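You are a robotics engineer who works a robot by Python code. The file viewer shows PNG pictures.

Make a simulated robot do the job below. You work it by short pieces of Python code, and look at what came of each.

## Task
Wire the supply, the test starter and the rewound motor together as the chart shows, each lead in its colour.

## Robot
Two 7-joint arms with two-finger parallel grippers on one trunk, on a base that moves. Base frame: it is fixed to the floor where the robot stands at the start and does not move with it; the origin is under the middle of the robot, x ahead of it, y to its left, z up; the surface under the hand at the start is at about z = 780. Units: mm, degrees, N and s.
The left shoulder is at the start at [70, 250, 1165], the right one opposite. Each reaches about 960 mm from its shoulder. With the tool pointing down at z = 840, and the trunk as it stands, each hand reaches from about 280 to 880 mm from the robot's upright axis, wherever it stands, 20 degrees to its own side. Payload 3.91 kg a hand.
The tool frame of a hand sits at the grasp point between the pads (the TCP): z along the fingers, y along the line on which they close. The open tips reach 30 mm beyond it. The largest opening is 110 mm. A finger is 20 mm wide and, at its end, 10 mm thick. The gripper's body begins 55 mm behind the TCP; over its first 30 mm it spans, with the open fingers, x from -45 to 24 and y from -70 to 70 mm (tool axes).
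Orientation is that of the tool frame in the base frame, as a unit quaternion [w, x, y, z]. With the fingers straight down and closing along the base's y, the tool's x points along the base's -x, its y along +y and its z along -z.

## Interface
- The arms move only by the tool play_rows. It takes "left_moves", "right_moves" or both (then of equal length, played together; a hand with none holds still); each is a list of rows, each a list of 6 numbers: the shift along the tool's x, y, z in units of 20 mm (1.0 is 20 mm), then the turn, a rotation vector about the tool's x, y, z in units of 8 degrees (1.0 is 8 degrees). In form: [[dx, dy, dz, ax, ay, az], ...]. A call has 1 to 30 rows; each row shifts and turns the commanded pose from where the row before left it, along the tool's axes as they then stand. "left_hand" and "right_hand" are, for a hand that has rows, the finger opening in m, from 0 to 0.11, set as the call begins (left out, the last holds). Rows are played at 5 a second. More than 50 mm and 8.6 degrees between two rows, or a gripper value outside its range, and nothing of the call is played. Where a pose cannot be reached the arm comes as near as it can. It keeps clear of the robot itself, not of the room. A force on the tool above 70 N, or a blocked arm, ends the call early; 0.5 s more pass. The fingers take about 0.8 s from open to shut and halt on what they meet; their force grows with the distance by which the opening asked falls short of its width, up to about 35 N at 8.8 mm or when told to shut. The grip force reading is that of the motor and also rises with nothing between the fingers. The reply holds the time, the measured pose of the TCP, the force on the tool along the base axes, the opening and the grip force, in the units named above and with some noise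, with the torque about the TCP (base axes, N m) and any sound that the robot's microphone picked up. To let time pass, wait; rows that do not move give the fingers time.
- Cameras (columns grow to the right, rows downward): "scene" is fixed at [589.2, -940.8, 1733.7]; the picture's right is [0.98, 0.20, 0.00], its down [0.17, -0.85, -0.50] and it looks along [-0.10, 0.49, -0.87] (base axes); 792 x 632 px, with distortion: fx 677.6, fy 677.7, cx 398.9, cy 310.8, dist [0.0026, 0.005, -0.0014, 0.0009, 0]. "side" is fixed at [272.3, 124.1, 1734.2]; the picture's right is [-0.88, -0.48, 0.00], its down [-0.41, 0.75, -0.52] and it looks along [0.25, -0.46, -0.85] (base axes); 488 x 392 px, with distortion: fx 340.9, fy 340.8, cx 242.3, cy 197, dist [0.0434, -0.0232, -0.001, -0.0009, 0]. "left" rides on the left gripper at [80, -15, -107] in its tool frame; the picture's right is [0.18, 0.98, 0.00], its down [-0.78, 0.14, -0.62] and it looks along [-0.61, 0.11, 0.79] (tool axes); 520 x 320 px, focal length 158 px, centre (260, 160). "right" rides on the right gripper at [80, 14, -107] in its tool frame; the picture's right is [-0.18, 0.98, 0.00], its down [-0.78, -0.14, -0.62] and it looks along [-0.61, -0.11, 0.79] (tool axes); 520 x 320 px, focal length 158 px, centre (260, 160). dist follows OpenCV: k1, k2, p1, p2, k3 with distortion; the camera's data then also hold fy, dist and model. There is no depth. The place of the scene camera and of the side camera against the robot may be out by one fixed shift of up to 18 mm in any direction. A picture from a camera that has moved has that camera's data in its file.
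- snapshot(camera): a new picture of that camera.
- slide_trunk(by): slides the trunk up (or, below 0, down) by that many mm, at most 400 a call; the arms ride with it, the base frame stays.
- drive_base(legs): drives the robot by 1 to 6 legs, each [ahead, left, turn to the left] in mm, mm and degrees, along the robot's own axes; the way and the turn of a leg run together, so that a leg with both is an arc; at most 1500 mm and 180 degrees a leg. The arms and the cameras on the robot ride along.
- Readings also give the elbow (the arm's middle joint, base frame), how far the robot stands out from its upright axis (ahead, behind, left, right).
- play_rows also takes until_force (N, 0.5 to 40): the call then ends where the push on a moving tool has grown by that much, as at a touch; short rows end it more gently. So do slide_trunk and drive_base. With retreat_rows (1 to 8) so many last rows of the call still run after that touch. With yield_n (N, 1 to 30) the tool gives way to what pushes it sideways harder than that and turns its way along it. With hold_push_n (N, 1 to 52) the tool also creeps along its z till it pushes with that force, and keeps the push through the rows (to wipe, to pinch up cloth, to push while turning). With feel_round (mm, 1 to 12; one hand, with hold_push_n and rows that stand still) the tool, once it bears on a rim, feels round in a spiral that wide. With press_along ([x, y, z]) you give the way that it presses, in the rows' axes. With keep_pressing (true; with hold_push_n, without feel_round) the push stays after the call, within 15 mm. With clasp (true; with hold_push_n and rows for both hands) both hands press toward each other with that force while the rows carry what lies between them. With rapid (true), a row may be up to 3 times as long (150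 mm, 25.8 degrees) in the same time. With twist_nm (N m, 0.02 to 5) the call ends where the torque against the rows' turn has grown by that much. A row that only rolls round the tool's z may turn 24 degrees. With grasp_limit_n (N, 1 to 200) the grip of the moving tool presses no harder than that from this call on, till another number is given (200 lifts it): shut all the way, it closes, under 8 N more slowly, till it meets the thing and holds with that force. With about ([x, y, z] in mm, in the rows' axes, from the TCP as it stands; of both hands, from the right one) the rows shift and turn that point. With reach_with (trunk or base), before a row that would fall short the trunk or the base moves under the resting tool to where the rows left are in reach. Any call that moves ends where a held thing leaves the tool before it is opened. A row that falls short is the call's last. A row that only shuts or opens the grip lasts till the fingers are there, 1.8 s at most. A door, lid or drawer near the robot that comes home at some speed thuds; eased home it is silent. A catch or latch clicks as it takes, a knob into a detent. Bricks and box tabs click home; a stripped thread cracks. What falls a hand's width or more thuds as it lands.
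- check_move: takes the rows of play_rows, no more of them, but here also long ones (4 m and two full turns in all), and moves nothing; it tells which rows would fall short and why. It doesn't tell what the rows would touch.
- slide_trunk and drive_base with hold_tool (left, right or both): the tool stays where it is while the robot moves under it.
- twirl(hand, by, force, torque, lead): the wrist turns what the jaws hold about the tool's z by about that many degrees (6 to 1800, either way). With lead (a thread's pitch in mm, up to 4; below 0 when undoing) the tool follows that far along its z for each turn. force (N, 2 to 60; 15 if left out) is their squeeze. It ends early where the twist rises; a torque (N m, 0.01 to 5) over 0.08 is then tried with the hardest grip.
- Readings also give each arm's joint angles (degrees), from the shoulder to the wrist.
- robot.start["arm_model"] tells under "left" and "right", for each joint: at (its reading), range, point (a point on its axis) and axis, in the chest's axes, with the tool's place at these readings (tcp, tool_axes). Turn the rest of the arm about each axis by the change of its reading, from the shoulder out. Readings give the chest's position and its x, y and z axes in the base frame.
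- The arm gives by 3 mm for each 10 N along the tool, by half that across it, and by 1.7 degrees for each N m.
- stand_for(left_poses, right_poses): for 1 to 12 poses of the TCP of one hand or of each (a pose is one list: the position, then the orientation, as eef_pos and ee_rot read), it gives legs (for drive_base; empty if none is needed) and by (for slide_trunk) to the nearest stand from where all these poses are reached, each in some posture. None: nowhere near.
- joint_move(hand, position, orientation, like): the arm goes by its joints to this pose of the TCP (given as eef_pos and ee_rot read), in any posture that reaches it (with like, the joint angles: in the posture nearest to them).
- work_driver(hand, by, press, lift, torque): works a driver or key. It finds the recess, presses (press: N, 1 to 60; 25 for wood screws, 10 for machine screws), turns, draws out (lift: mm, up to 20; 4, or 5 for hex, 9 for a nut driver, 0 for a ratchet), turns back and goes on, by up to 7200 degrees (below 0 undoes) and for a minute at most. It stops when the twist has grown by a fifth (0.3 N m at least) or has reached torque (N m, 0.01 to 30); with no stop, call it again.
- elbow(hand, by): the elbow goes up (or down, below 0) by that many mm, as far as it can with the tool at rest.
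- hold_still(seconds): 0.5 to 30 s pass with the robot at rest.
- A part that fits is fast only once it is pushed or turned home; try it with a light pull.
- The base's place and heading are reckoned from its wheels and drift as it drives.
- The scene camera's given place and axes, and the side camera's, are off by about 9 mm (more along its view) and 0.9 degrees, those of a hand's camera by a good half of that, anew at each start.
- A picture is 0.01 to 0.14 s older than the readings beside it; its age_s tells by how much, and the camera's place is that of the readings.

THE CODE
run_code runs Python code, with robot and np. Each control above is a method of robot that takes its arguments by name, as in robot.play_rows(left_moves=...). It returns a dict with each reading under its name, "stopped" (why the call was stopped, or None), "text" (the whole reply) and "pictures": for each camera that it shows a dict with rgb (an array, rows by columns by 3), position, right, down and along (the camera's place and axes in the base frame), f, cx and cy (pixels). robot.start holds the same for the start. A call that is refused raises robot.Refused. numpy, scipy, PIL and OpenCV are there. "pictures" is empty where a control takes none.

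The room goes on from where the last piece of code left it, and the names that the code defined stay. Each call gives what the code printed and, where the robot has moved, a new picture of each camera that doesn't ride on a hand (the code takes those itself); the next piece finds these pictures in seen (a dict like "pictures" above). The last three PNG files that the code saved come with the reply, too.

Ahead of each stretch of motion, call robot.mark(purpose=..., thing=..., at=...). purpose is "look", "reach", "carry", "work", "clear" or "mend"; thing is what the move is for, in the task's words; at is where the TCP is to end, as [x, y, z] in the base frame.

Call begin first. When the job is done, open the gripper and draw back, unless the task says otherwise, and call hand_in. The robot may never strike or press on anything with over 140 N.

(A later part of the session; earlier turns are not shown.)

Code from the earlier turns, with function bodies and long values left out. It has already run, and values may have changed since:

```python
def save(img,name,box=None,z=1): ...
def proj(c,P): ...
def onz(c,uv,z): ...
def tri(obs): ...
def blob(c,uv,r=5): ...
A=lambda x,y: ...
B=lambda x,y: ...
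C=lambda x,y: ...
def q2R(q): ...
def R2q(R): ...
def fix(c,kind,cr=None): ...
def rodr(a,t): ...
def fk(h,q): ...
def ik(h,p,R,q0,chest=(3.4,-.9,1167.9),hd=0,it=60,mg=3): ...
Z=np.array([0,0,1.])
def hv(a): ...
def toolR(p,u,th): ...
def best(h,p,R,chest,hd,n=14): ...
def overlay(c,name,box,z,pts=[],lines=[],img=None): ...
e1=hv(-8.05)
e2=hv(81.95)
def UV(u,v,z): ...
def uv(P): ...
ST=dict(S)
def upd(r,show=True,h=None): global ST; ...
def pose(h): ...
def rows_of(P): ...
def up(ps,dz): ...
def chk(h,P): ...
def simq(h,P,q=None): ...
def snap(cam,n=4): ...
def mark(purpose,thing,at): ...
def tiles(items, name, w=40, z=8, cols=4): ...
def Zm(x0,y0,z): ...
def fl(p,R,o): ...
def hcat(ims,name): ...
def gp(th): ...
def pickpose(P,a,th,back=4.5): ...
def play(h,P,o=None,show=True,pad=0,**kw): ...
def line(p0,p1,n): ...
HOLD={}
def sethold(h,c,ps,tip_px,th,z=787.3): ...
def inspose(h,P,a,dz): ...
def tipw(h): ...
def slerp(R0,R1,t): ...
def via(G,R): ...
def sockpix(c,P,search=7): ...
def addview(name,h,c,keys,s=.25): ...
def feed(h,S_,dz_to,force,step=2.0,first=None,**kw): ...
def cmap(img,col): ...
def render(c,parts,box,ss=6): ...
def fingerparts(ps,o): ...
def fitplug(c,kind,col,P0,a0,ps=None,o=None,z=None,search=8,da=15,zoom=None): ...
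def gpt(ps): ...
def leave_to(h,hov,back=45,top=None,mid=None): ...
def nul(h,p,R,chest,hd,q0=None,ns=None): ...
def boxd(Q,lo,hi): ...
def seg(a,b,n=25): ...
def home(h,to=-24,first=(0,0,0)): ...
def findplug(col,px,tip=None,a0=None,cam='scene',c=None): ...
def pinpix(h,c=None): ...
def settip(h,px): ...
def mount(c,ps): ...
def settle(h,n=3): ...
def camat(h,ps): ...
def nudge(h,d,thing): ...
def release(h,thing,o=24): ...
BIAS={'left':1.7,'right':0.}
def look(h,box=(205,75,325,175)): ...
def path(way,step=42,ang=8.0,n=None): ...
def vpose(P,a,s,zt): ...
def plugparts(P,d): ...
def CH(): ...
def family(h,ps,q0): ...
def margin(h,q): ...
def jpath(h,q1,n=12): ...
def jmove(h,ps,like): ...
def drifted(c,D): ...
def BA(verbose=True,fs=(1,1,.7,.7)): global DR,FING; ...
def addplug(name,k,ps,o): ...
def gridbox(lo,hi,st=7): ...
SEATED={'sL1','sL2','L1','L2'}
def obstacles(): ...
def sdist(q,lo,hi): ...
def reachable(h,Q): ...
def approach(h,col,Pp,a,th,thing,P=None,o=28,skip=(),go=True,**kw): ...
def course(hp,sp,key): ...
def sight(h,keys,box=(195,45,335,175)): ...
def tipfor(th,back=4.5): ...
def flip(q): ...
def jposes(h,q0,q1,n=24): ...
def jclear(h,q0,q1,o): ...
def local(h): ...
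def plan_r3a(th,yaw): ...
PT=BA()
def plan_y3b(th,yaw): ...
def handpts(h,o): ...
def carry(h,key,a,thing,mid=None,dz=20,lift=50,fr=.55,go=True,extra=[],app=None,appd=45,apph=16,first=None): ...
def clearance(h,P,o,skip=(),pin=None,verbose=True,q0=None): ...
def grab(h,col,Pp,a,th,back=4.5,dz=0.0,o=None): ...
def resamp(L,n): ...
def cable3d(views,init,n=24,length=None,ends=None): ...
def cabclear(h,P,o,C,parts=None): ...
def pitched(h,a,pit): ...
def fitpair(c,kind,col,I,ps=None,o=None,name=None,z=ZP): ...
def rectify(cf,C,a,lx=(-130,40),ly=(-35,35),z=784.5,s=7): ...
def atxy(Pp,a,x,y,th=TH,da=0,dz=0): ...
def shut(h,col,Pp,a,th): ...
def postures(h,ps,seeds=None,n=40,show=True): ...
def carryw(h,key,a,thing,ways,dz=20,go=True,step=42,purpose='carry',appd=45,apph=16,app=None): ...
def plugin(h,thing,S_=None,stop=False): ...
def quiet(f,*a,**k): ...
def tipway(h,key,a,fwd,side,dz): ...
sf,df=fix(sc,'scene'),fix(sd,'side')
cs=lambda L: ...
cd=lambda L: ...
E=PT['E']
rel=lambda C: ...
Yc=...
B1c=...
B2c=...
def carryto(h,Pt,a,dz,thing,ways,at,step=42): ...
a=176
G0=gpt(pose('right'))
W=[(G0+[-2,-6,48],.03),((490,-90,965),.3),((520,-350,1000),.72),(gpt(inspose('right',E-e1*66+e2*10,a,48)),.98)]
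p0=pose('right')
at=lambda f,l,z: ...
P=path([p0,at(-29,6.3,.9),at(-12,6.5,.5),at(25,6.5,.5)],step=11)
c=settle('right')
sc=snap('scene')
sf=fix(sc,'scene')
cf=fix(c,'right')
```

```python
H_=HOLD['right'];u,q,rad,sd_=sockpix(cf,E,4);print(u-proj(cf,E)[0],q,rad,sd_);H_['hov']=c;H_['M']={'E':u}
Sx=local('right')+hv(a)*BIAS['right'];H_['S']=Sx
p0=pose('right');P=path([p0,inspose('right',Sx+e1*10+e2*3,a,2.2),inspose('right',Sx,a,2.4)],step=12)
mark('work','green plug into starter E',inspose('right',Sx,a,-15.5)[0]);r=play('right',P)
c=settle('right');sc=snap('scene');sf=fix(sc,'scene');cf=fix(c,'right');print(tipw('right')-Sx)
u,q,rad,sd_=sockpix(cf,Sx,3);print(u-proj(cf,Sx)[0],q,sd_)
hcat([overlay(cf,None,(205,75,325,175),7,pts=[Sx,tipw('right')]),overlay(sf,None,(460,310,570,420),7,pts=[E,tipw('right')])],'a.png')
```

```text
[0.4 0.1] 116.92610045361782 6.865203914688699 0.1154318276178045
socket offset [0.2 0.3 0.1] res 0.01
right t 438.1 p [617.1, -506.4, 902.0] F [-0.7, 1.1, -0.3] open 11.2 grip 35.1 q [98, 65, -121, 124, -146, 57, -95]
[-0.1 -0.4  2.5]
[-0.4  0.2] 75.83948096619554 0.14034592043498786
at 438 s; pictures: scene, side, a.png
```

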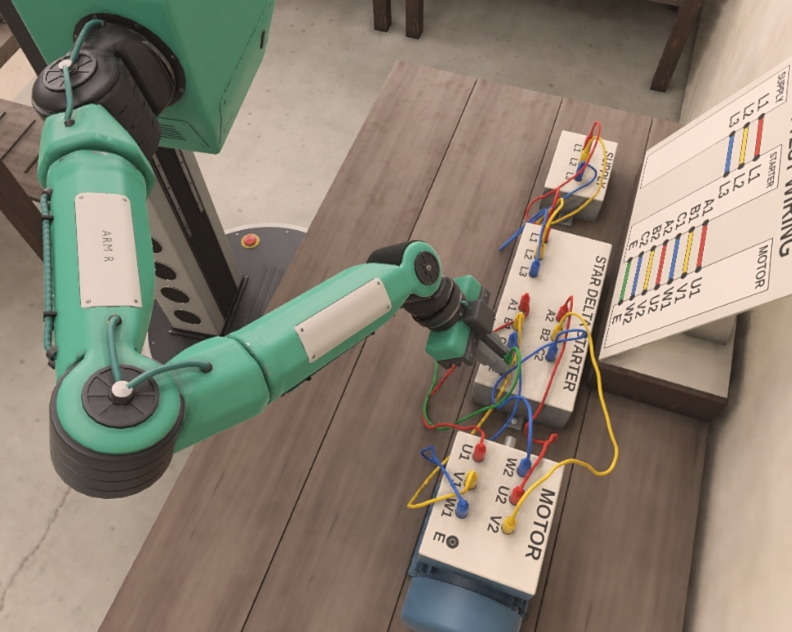

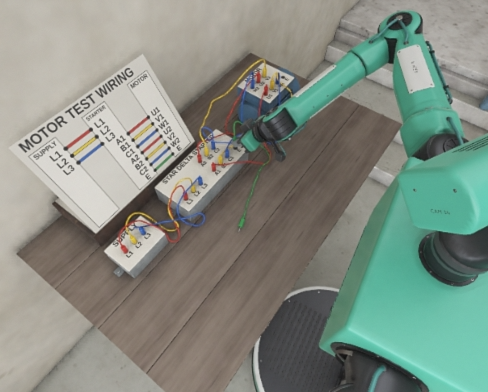

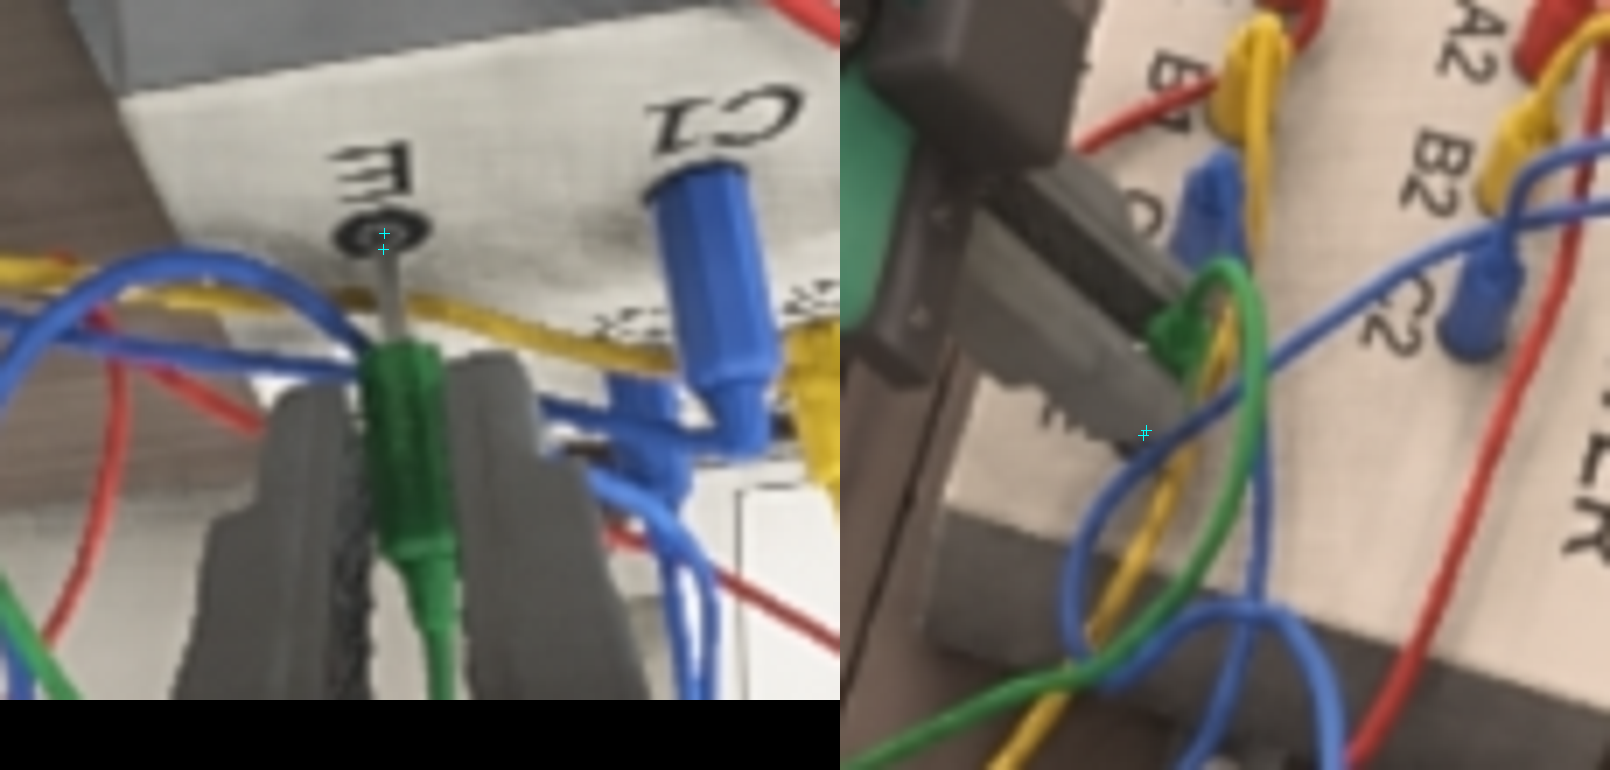

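```python
import inspect
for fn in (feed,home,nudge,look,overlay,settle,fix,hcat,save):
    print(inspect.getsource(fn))
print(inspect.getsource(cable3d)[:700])
c=settle('right');cf=fix(c,'right');sc=snap('scene');sf=fix(sc,'scene');sd=snap('side');df=fix(sd,'side')
T=tipw('right');print(T-Sx)
u=proj(sf,E)[0].astype(int);v=proj(df,E)[0].astype(int);print(u,v,proj(cf,E))
i1=overlay(cf,None,(180,35,340,175),6,pts=[T,Sx]);i1.save('a.png')
i2=overlay(sf,None,(u[0]-45,u[1]-50,u[0]+45,u[1]+40),10,pts=[T,Sx]);i2.save('b.png')
i3=overlay(df,None,(v[0]-40,v[1]-40,v[0]+40,v[1]+40),10,pts=[T,Sx]);i3.save('c.png')
```

```text
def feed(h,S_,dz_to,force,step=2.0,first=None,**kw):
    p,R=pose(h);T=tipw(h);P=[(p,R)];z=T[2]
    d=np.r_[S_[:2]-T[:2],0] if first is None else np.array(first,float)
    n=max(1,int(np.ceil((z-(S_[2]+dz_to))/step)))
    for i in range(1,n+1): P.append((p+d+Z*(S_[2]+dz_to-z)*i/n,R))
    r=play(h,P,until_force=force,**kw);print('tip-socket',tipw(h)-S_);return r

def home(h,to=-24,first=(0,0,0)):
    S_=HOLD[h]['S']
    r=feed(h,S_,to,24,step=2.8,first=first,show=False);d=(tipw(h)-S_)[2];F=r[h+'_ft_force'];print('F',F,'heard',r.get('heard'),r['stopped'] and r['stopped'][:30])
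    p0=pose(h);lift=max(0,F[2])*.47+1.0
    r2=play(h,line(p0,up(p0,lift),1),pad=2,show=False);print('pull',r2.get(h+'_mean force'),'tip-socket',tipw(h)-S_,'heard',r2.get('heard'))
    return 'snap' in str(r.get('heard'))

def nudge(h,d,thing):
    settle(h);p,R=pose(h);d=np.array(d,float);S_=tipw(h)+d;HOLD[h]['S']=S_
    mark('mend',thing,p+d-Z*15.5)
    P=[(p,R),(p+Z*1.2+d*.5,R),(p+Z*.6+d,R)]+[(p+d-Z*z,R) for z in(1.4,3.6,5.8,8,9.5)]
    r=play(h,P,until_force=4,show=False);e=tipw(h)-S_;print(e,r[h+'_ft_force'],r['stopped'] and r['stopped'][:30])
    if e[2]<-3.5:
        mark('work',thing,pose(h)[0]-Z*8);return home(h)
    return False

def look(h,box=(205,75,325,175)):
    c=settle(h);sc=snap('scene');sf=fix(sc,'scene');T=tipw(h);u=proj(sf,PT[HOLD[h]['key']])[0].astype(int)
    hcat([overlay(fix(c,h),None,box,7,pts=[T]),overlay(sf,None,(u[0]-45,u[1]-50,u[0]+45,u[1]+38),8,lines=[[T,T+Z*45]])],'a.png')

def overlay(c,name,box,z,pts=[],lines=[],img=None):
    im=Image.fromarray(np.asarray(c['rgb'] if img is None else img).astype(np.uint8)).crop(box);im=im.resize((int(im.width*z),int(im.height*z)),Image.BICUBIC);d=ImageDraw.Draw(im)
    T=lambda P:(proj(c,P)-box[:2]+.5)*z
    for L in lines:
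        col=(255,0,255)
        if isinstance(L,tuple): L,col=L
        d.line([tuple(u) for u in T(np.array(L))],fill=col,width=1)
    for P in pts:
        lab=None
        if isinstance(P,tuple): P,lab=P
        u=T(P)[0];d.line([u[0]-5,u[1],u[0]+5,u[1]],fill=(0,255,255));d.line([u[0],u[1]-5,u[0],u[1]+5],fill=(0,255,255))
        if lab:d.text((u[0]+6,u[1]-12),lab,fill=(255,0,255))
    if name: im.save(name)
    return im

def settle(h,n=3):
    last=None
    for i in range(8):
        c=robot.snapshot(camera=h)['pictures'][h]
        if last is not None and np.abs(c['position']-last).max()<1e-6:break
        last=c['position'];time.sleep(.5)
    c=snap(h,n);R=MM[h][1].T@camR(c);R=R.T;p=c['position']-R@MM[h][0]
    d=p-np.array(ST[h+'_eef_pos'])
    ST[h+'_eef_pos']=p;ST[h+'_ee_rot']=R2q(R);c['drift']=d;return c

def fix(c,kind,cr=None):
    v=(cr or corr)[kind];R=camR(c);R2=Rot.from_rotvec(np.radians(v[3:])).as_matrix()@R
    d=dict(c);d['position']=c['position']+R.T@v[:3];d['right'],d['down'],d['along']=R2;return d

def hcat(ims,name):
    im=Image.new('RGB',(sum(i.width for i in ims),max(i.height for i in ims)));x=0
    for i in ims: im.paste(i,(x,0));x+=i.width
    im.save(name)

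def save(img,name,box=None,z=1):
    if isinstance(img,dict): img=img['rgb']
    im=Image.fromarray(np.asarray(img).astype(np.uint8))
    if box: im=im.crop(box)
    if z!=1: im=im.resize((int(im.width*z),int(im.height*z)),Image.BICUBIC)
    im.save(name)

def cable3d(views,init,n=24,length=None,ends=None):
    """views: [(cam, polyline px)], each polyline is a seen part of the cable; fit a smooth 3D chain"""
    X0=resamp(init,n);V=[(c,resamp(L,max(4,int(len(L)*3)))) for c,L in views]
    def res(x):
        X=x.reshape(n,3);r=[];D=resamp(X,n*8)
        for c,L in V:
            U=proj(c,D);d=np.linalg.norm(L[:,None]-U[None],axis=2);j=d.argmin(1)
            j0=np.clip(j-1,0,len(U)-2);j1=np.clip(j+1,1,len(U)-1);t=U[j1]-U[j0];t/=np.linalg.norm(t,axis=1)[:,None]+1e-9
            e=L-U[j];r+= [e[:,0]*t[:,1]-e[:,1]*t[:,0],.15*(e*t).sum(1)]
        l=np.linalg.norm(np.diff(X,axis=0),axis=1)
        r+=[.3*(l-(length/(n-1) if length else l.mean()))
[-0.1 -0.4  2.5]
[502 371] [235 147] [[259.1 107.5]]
at 438 s; pictures: a.png, b.png, c.png
```

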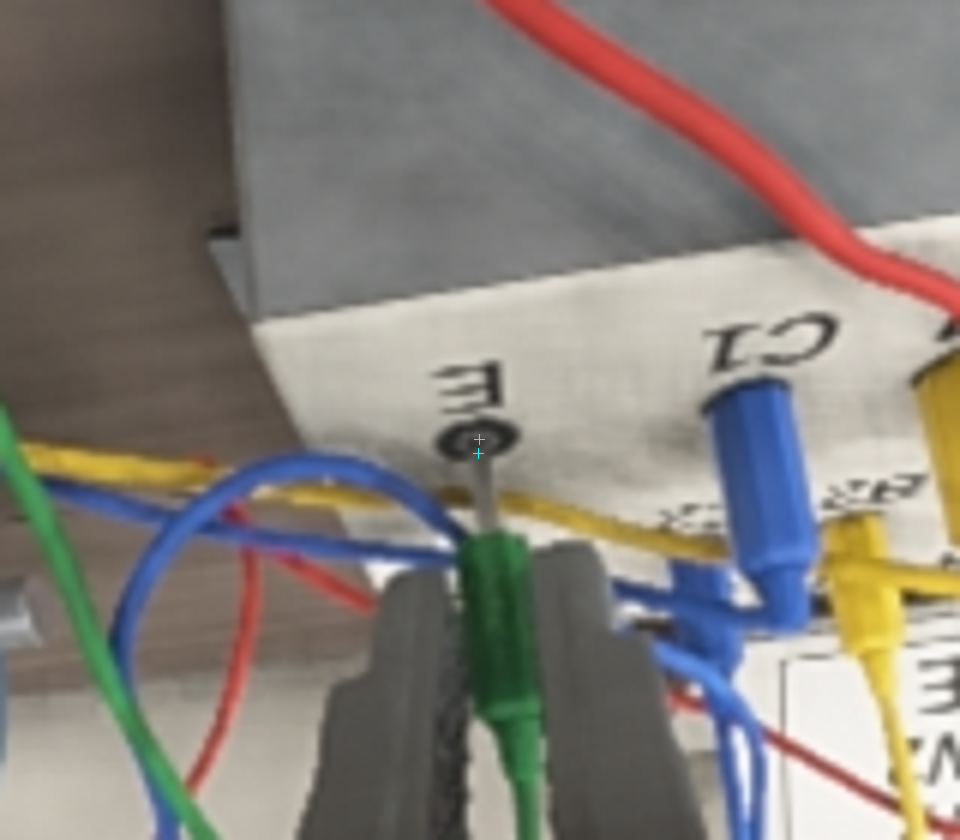

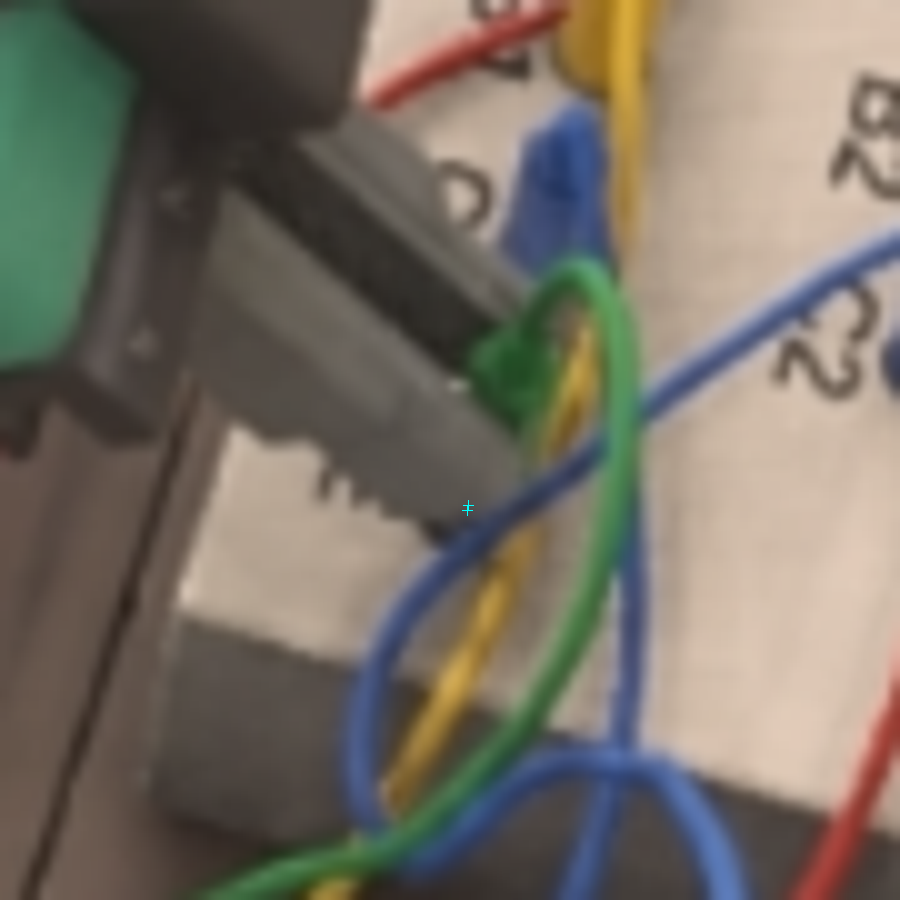

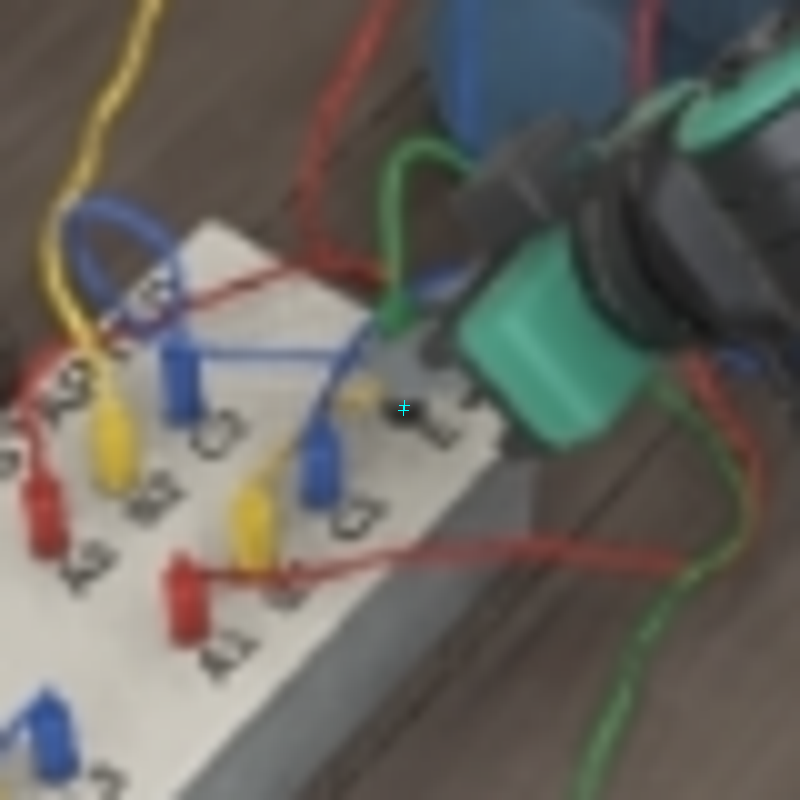

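```python
Lh=np.array([(20,457),(150,470),(300,493),(420,497),(490,500),(560,513),(640,537),(720,548)])/6+[180,35]-.5
Ls=np.array([(590,335),(560,410),(535,510),(490,610),(440,710),(395,790)])/10+[457,321]-.5
# epipolar intersection of each scene point with hand polyline
Hd=resamp(Lh,400)
for p in resamp(Ls,12):
    best=None
    for z in np.arange(830,900,.25):
        X=onz(sf,p,z);X=np.array(X).ravel()
        d=np.linalg.norm(Hd-proj(cf,X)[0],axis=1).min()
        if best is None or d<best[0]:best=(d,X)
    D=best[1]-Sx;print('%.2f'%best[0],'f %.1f l %.1f z %.1f'%(D@hv(176),D@hv(266),D[2]))
# the same for blue2
Lh=np.array([(120,640),(150,560),(220,490),(300,463),(370,478),(430,512),(465,545)])/6+[180,35]-.5
Ls=np.array([(375,830),(358,740),(385,640),(440,560),(520,505),(600,450),(700,375),(800,300)])/10+[457,321]-.5
Hd=resamp(Lh,400)
for p in resamp(Ls,14):
    best=None
    for z in np.arange(830,930,.25):
        X=onz(sf,p,z);X=np.array(X).ravel()
        d=np.linalg.norm(Hd-proj(cf,X)[0],axis=1).min()
        if best is None or d<best[0]:best=(d,X)
    D=best[1]-Sx;print('blue %.2f'%best[0],'f %.1f l %.1f z %.1f'%(D@hv(176),D@hv(266),D[2]))
```

```text
0.10 f -11.0 l -23.1 z 16.5
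0.05 f -10.1 l -17.5 z 13.8
0.11 f -9.3 l -11.8 z 11.0
0.03 f -9.1 l -5.8 z 8.8
0.14 f -9.0 l 0.2 z 6.5
0.06 f -7.8 l 6.7 z 5.5
0.07 f -6.5 l 13.1 z 4.5
0.05 f -5.1 l 19.6 z 3.8
0.06 f -3.6 l 26.1 z 3.0
0.03 f -2.0 l 32.5 z 2.3
0.14 f -0.2 l 38.5 z 1.0
0.12 f 1.5 l 44.5 z -0.5
blue 0.01 f 3.4 l 57.8 z 14.8
blue 0.08 f 6.2 l 46.7 z 7.3
blue 0.09 f 7.9 l 37.3 z 4.3
blue 0.12 f 7.5 l 27.9 z 2.8
blue 0.10 f 5.8 l 20.7 z 5.3
blue 0.04 f 2.9 l 14.1 z 8.5
blue 0.12 f -1.9 l 8.8 z 11.8
blue 1.33 f -7.2 l 4.2 z 15.5
blue 8.17 f -12.5 l -1.6 z 17.0
blue 14.75 f -17.7 l -7.5 z 18.5
blue 21.12 f -22.8 l -13.5 z 20.3
blue 27.22 f -27.8 l -19.4 z 22.0
blue 33.06 f -32.9 l -25.2 z 24.0
blue 38.67 f -38.0 l -31.2 z 25.8
at 438 s; pictures: none, as the robot has not moved
```

```python
thing='green lead, plug into starter E'
mark('work',thing,inspose('right',Sx,176,-15.5)[0])
r=feed('right',Sx,-8,8,step=2.4,show=False,first=(0,0.2,0));F=np.array(r['right_ft_force']);print(F,r['stopped'],r.get('heard'))
c=settle('right');cf=fix(c,'right');sc=snap('scene');sf=fix(sc,'scene');T=tipw('right');print(T-Sx)
hcat([overlay(cf,None,(215,70,305,160),9,pts=[T]),overlay(sf,None,(u[0]-45,u[1]-50,u[0]+45,u[1]+40),9)],'a.png')
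```

```text
tip-socket [-1.4 -2.2 -8.1]
[-2.2 -2.6  2. ] None None
[-1.1 -0.  -7.5]
at 440 s; pictures: scene, side, a.png
```

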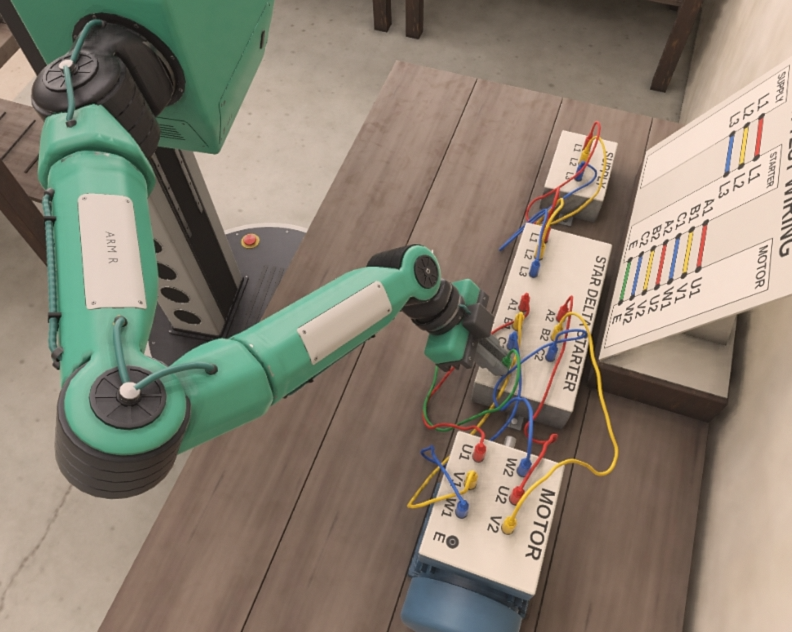

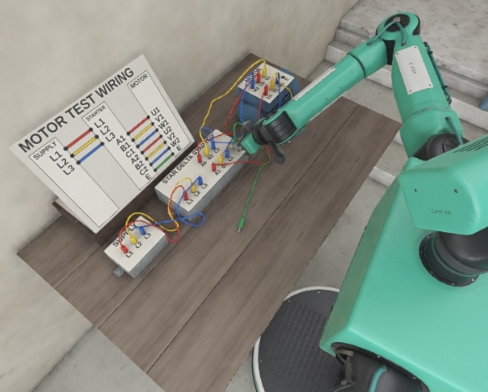

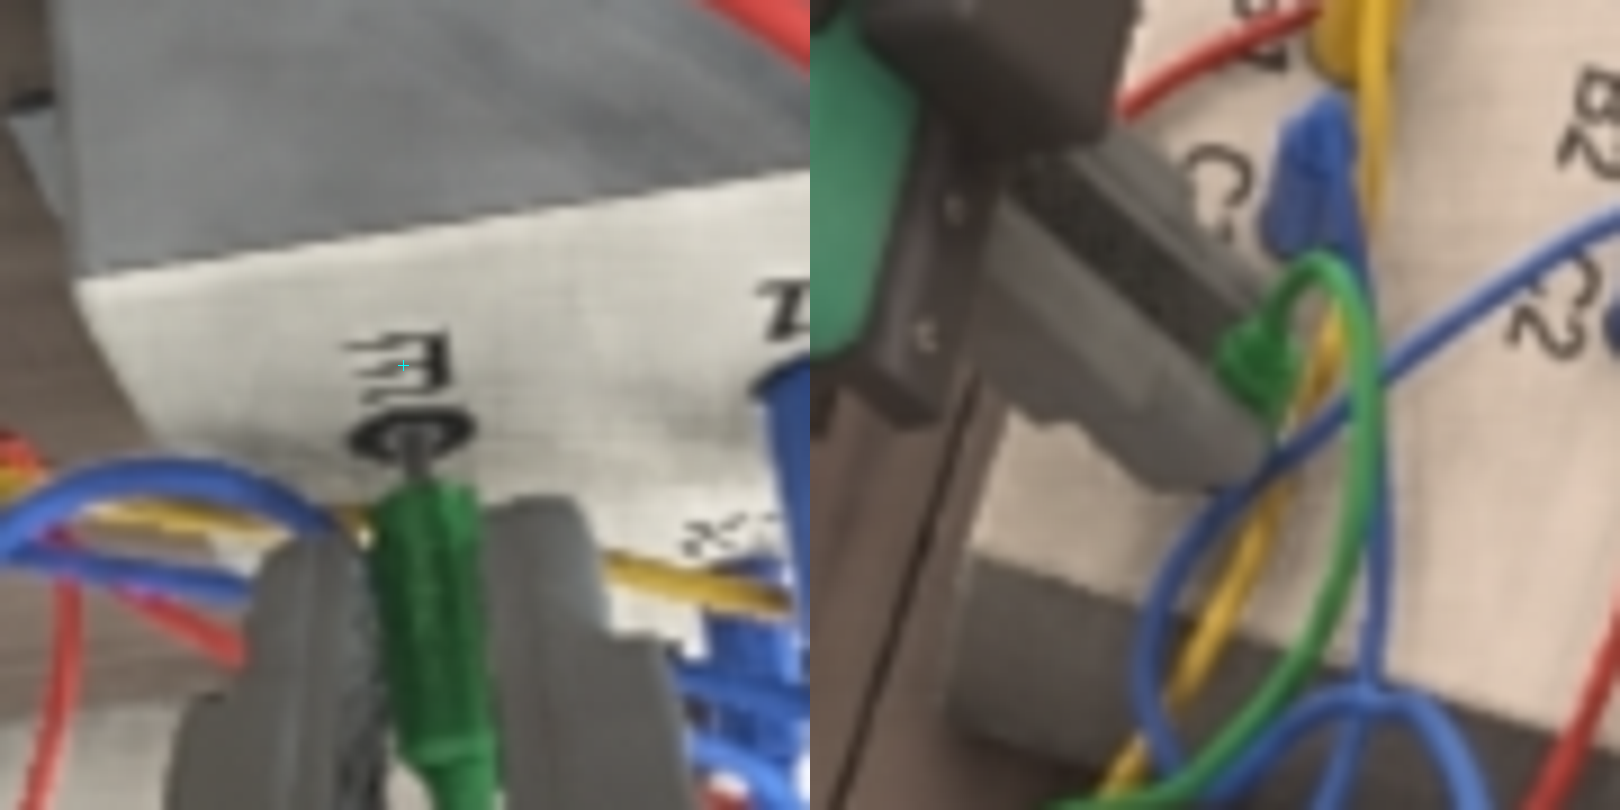

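```python
ok=home('right',first=np.clip(F*[.3,.3,0],-1.2,1.2));print(ok)
if ok: SEATED.add('E')
look('right')
```

```text
tip-socket [ -0.6  -0.9 -17.1]
F [-3.7, -2.2, 23.0] heard snap None
pull [-0.46, 2.9, -2.69] tip-socket [ -1.1  -2.1 -15.4] heard None
True
at 443 s; pictures: scene, side, a.png
```

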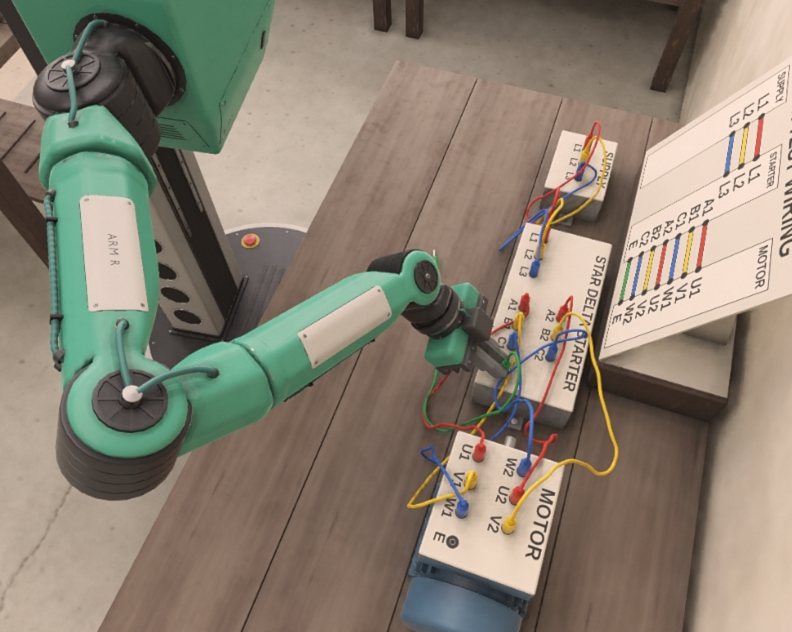

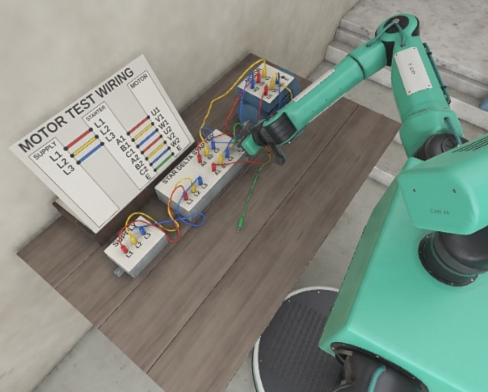

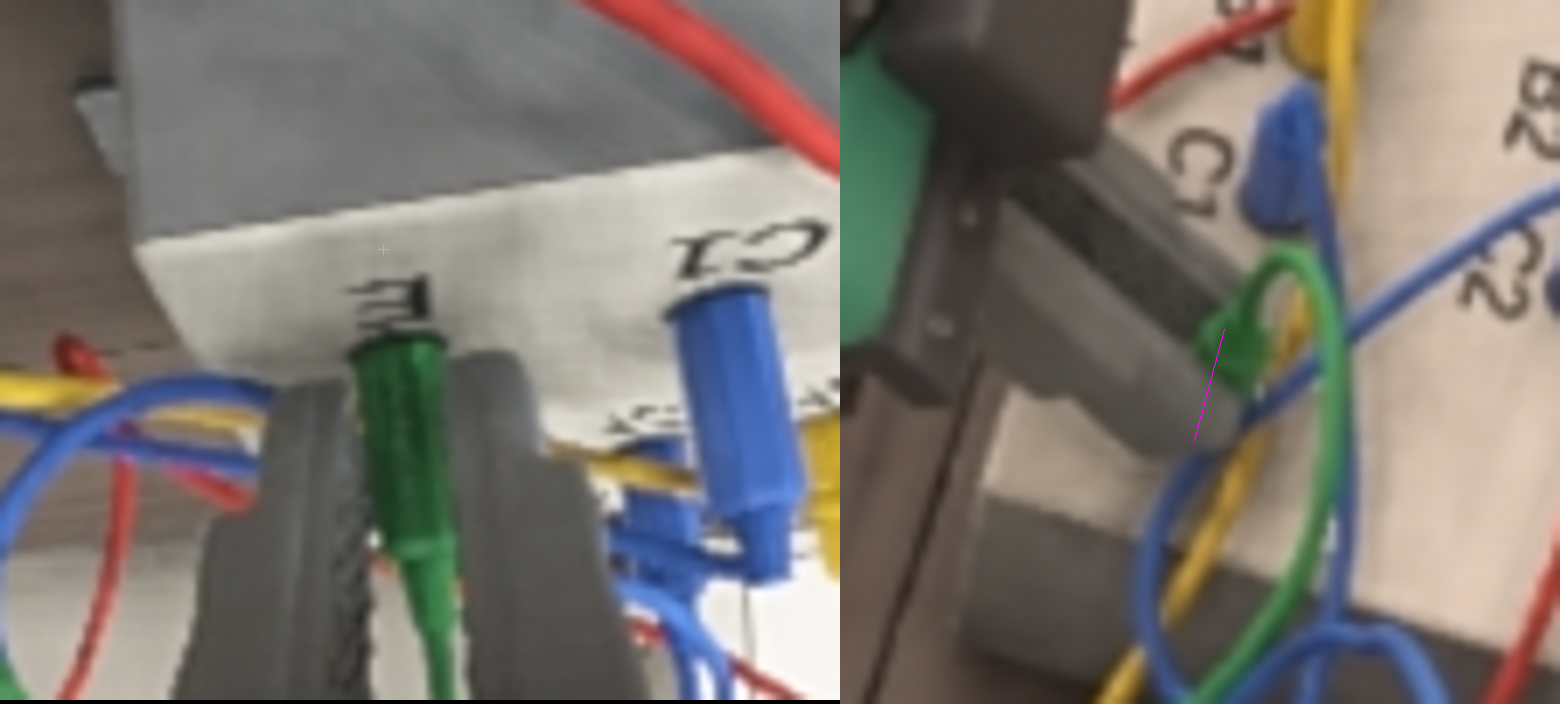

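```python
Pp,ap,im=findplug('g',(241,224),tip=(239,233),cam='side');print(Pp,ap);im.save('a.png')
sd=snap('side');df=fix(sd,'side');overlay(df,'b.png',(190,90,310,245),7)
sc=snap('scene');sf=fix(sc,'scene');overlay(sf,'c.png',(390,330,560,570),5)
```

```text
side g plug [ 507.4 -301.6  787.6] dir 102.3 fill 0.90
[ 507.4 -301.6  787.6] 102.2611517297355
at 446 s; pictures: a.png, b.png, c.png
```

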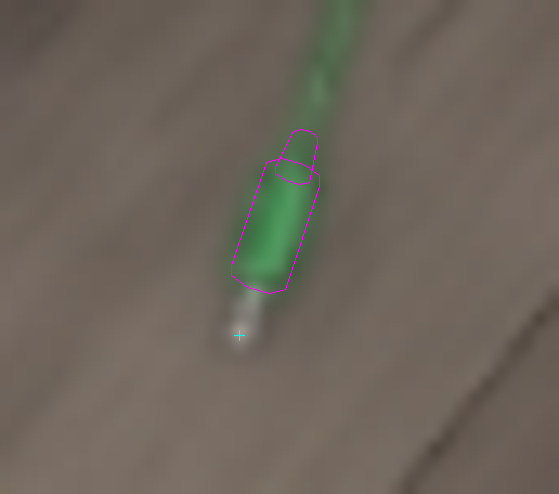

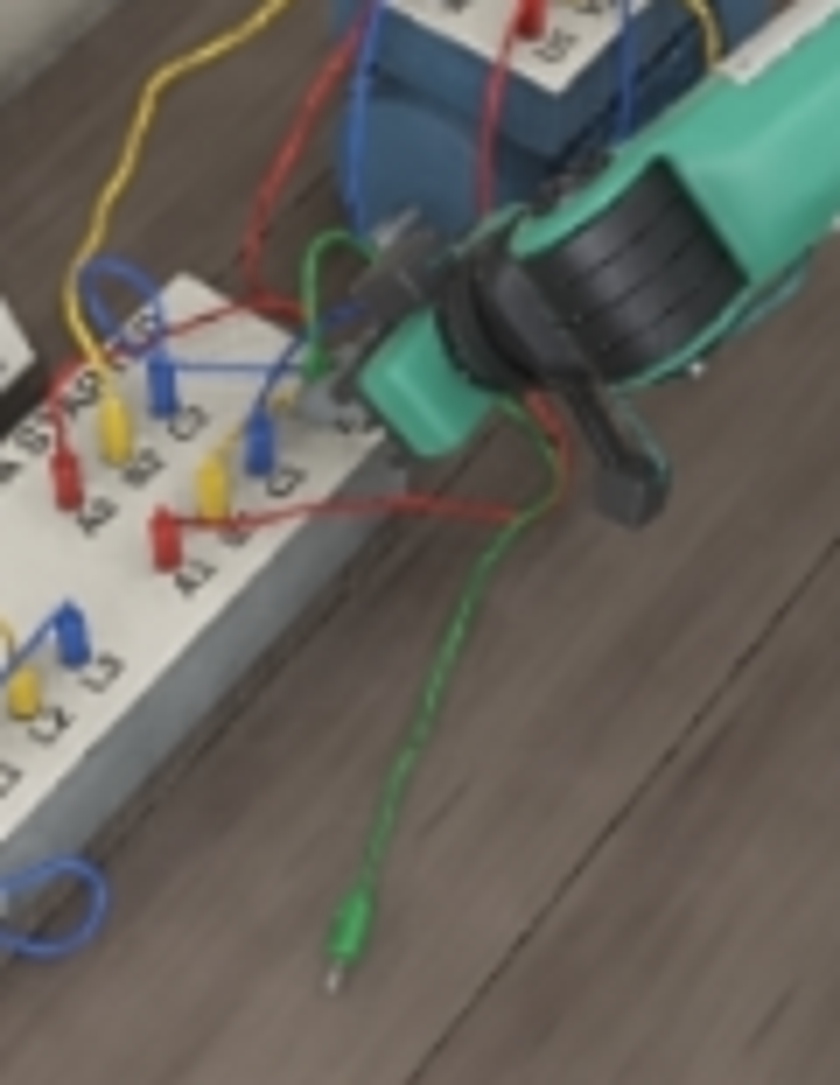

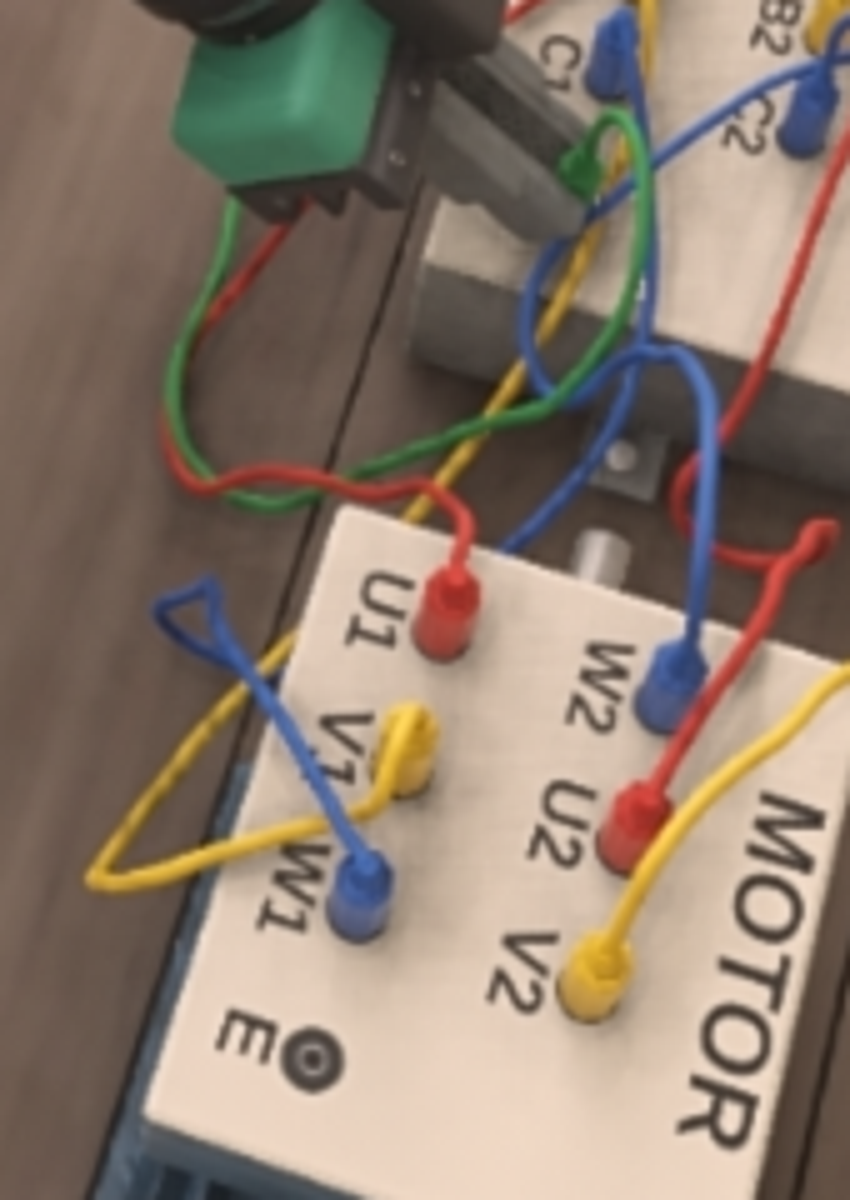

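```python
TB=49
g=pickpose(Pp,ap,TB);hov=up(g,28);p0=pose('right');G0=gpt(p0);G1=gpt(hov);print(G0,G1,g[0])
way=[p0,via(G0-p0[1][:,2]*62,p0[1]),via([545,-440,935],slerp(p0[1],hov[1],.33)),via([516,-345,885],slerp(p0[1],hov[1],.85)),hov]
P=path(way);print(len(P)-1)
print(clearance('right',P,18,skip=('E',)),reachable('right',P+[g]))
# the carry afterwards
q1=simq('right',P+[g])[-1][0];print(q1.round())
```

```text
[ 636.1 -505.6  869.5] [ 508.4 -306.   815.9] [ 511.8 -321.7  809.1]
19
clear tips/starter 7@0; fingers/plug C1 13@0; fingers/neck C1 14@0; tips/plug C1 17@0; fingers/starter 23@0 | elbow z min 1111 margin 9 min |j6| 40 end [78, 55, -108, 111, -54, 40, -76]
True True
[  75.   54. -108.  108.  -54.   39.  -79.]
at 446 s; pictures: scene, side
```

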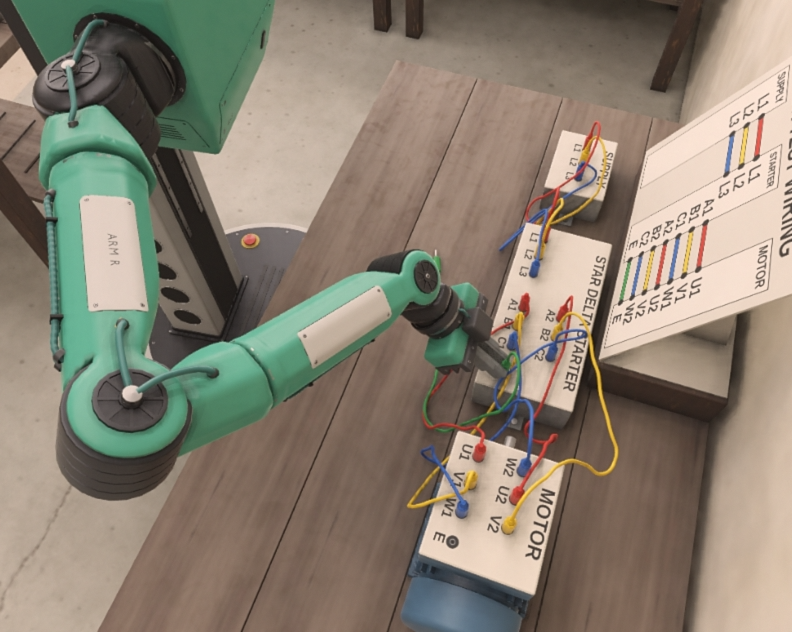

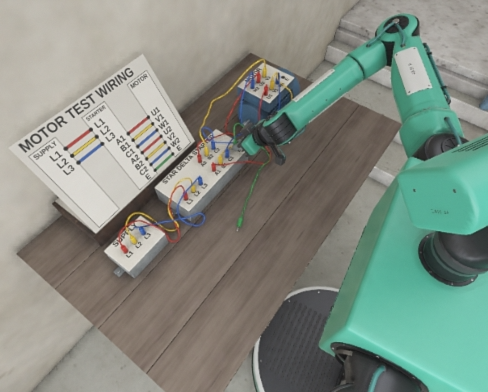

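```python
release('right',thing,18)
thing='green lead, second plug'
p0=pose('right');G0=gpt(p0)
way=[p0,via(G0-p0[1][:,2]*62,p0[1]),via([545,-440,935],slerp(p0[1],hov[1],.33)),via([516,-345,885],slerp(p0[1],hov[1],.85)),hov]
P=path(way)
if clearance('right',P,18,skip=('E',)):
    mark('reach',thing,g[0]);r=play('right',P)
    c=settle('right');Ph,ah,im=fitplug(c,'right','g',Pp,ap,pose('right'),ST['right_opening'],search=4,da=5);im.save('a.png');save(c,'b.png',z=2)
```

```text
open 18.4 [-0.3, -0.7, -0.3] None
clear tips/starter 7@0; fingers/plug C1 13@0; fingers/neck C1 14@0; tips/plug C1 17@0; fingers/starter 23@0 | elbow z min 1111 margin 9 min |j6| 40 end [78, 55, -107, 111, -55, 40, -76]
right t 451.7 p [515.6, -323.0, 837.6] F [0.5, -0.1, 1.2] open 18.4 grip 0.0 q [77, 55, -107, 110, -56, 40, -76]
right g plug [ 510.2 -299.5  787.6] dir 102.8 fill 0.96
at 452 s; pictures: scene, side, a.png, b.png
```

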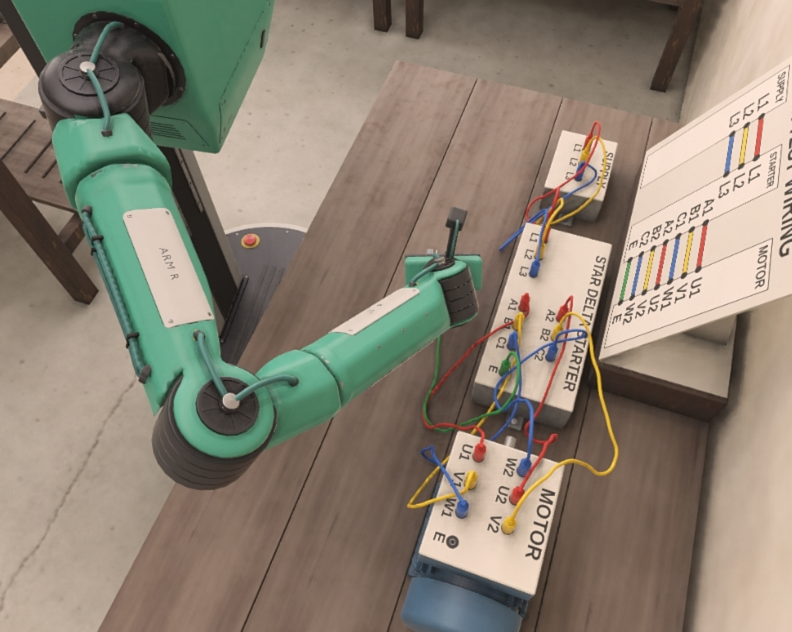

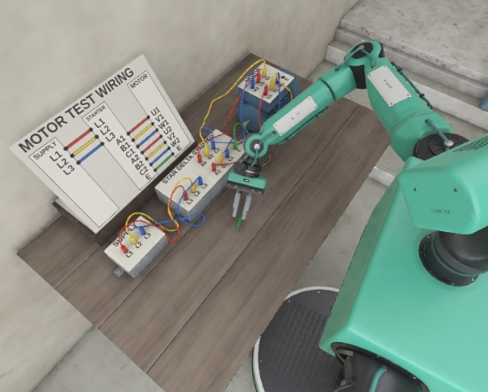

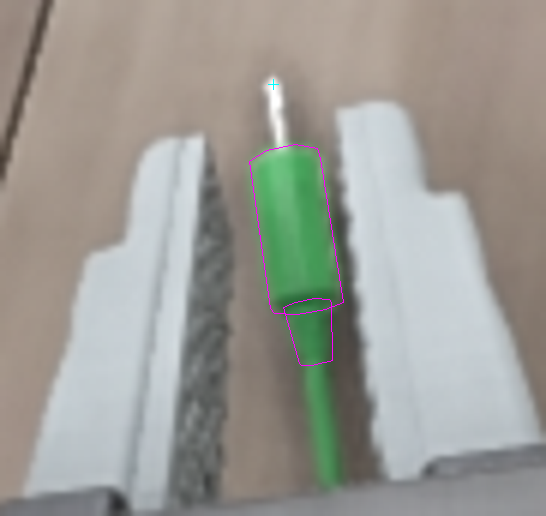

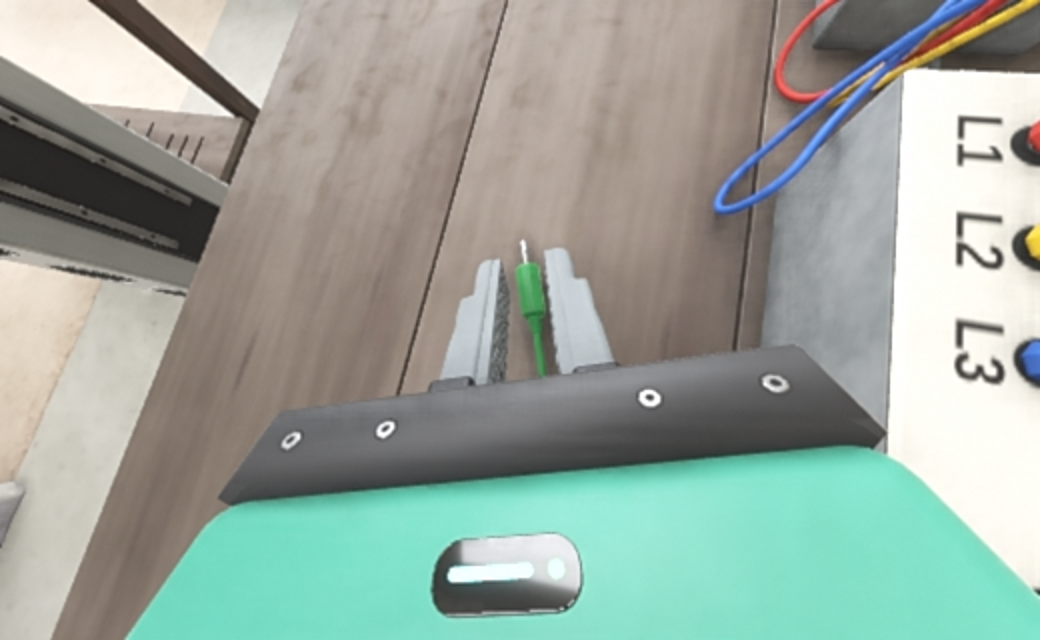

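```python
ok=grab('right','g',Ph,ah,TB,back=4.7,dz=-0.2,o=26);print(ok)
sc=snap('scene');sf=fix(sc,'scene');overlay(sf,'a.png',(390,300,560,560),5)
sd=snap('side');df=fix(sd,'side');overlay(df,'b.png',(200,60,310,190),8)
```

```text
F [-0.5, 0.2, -0.1]
open 11.7 F [0.17, -0.14, -0.29] aim err [-0.5  0.   1.1] z [1.8 0.3 1.1]
right g plug [ 509.5 -300.7  787.6] dir 101.5 fill 0.98
tip in tool [16.4  0.4 52.7] dir off -1.315816266548211
True
at 454 s; pictures: scene, side, c.png, a.png, b.png
```

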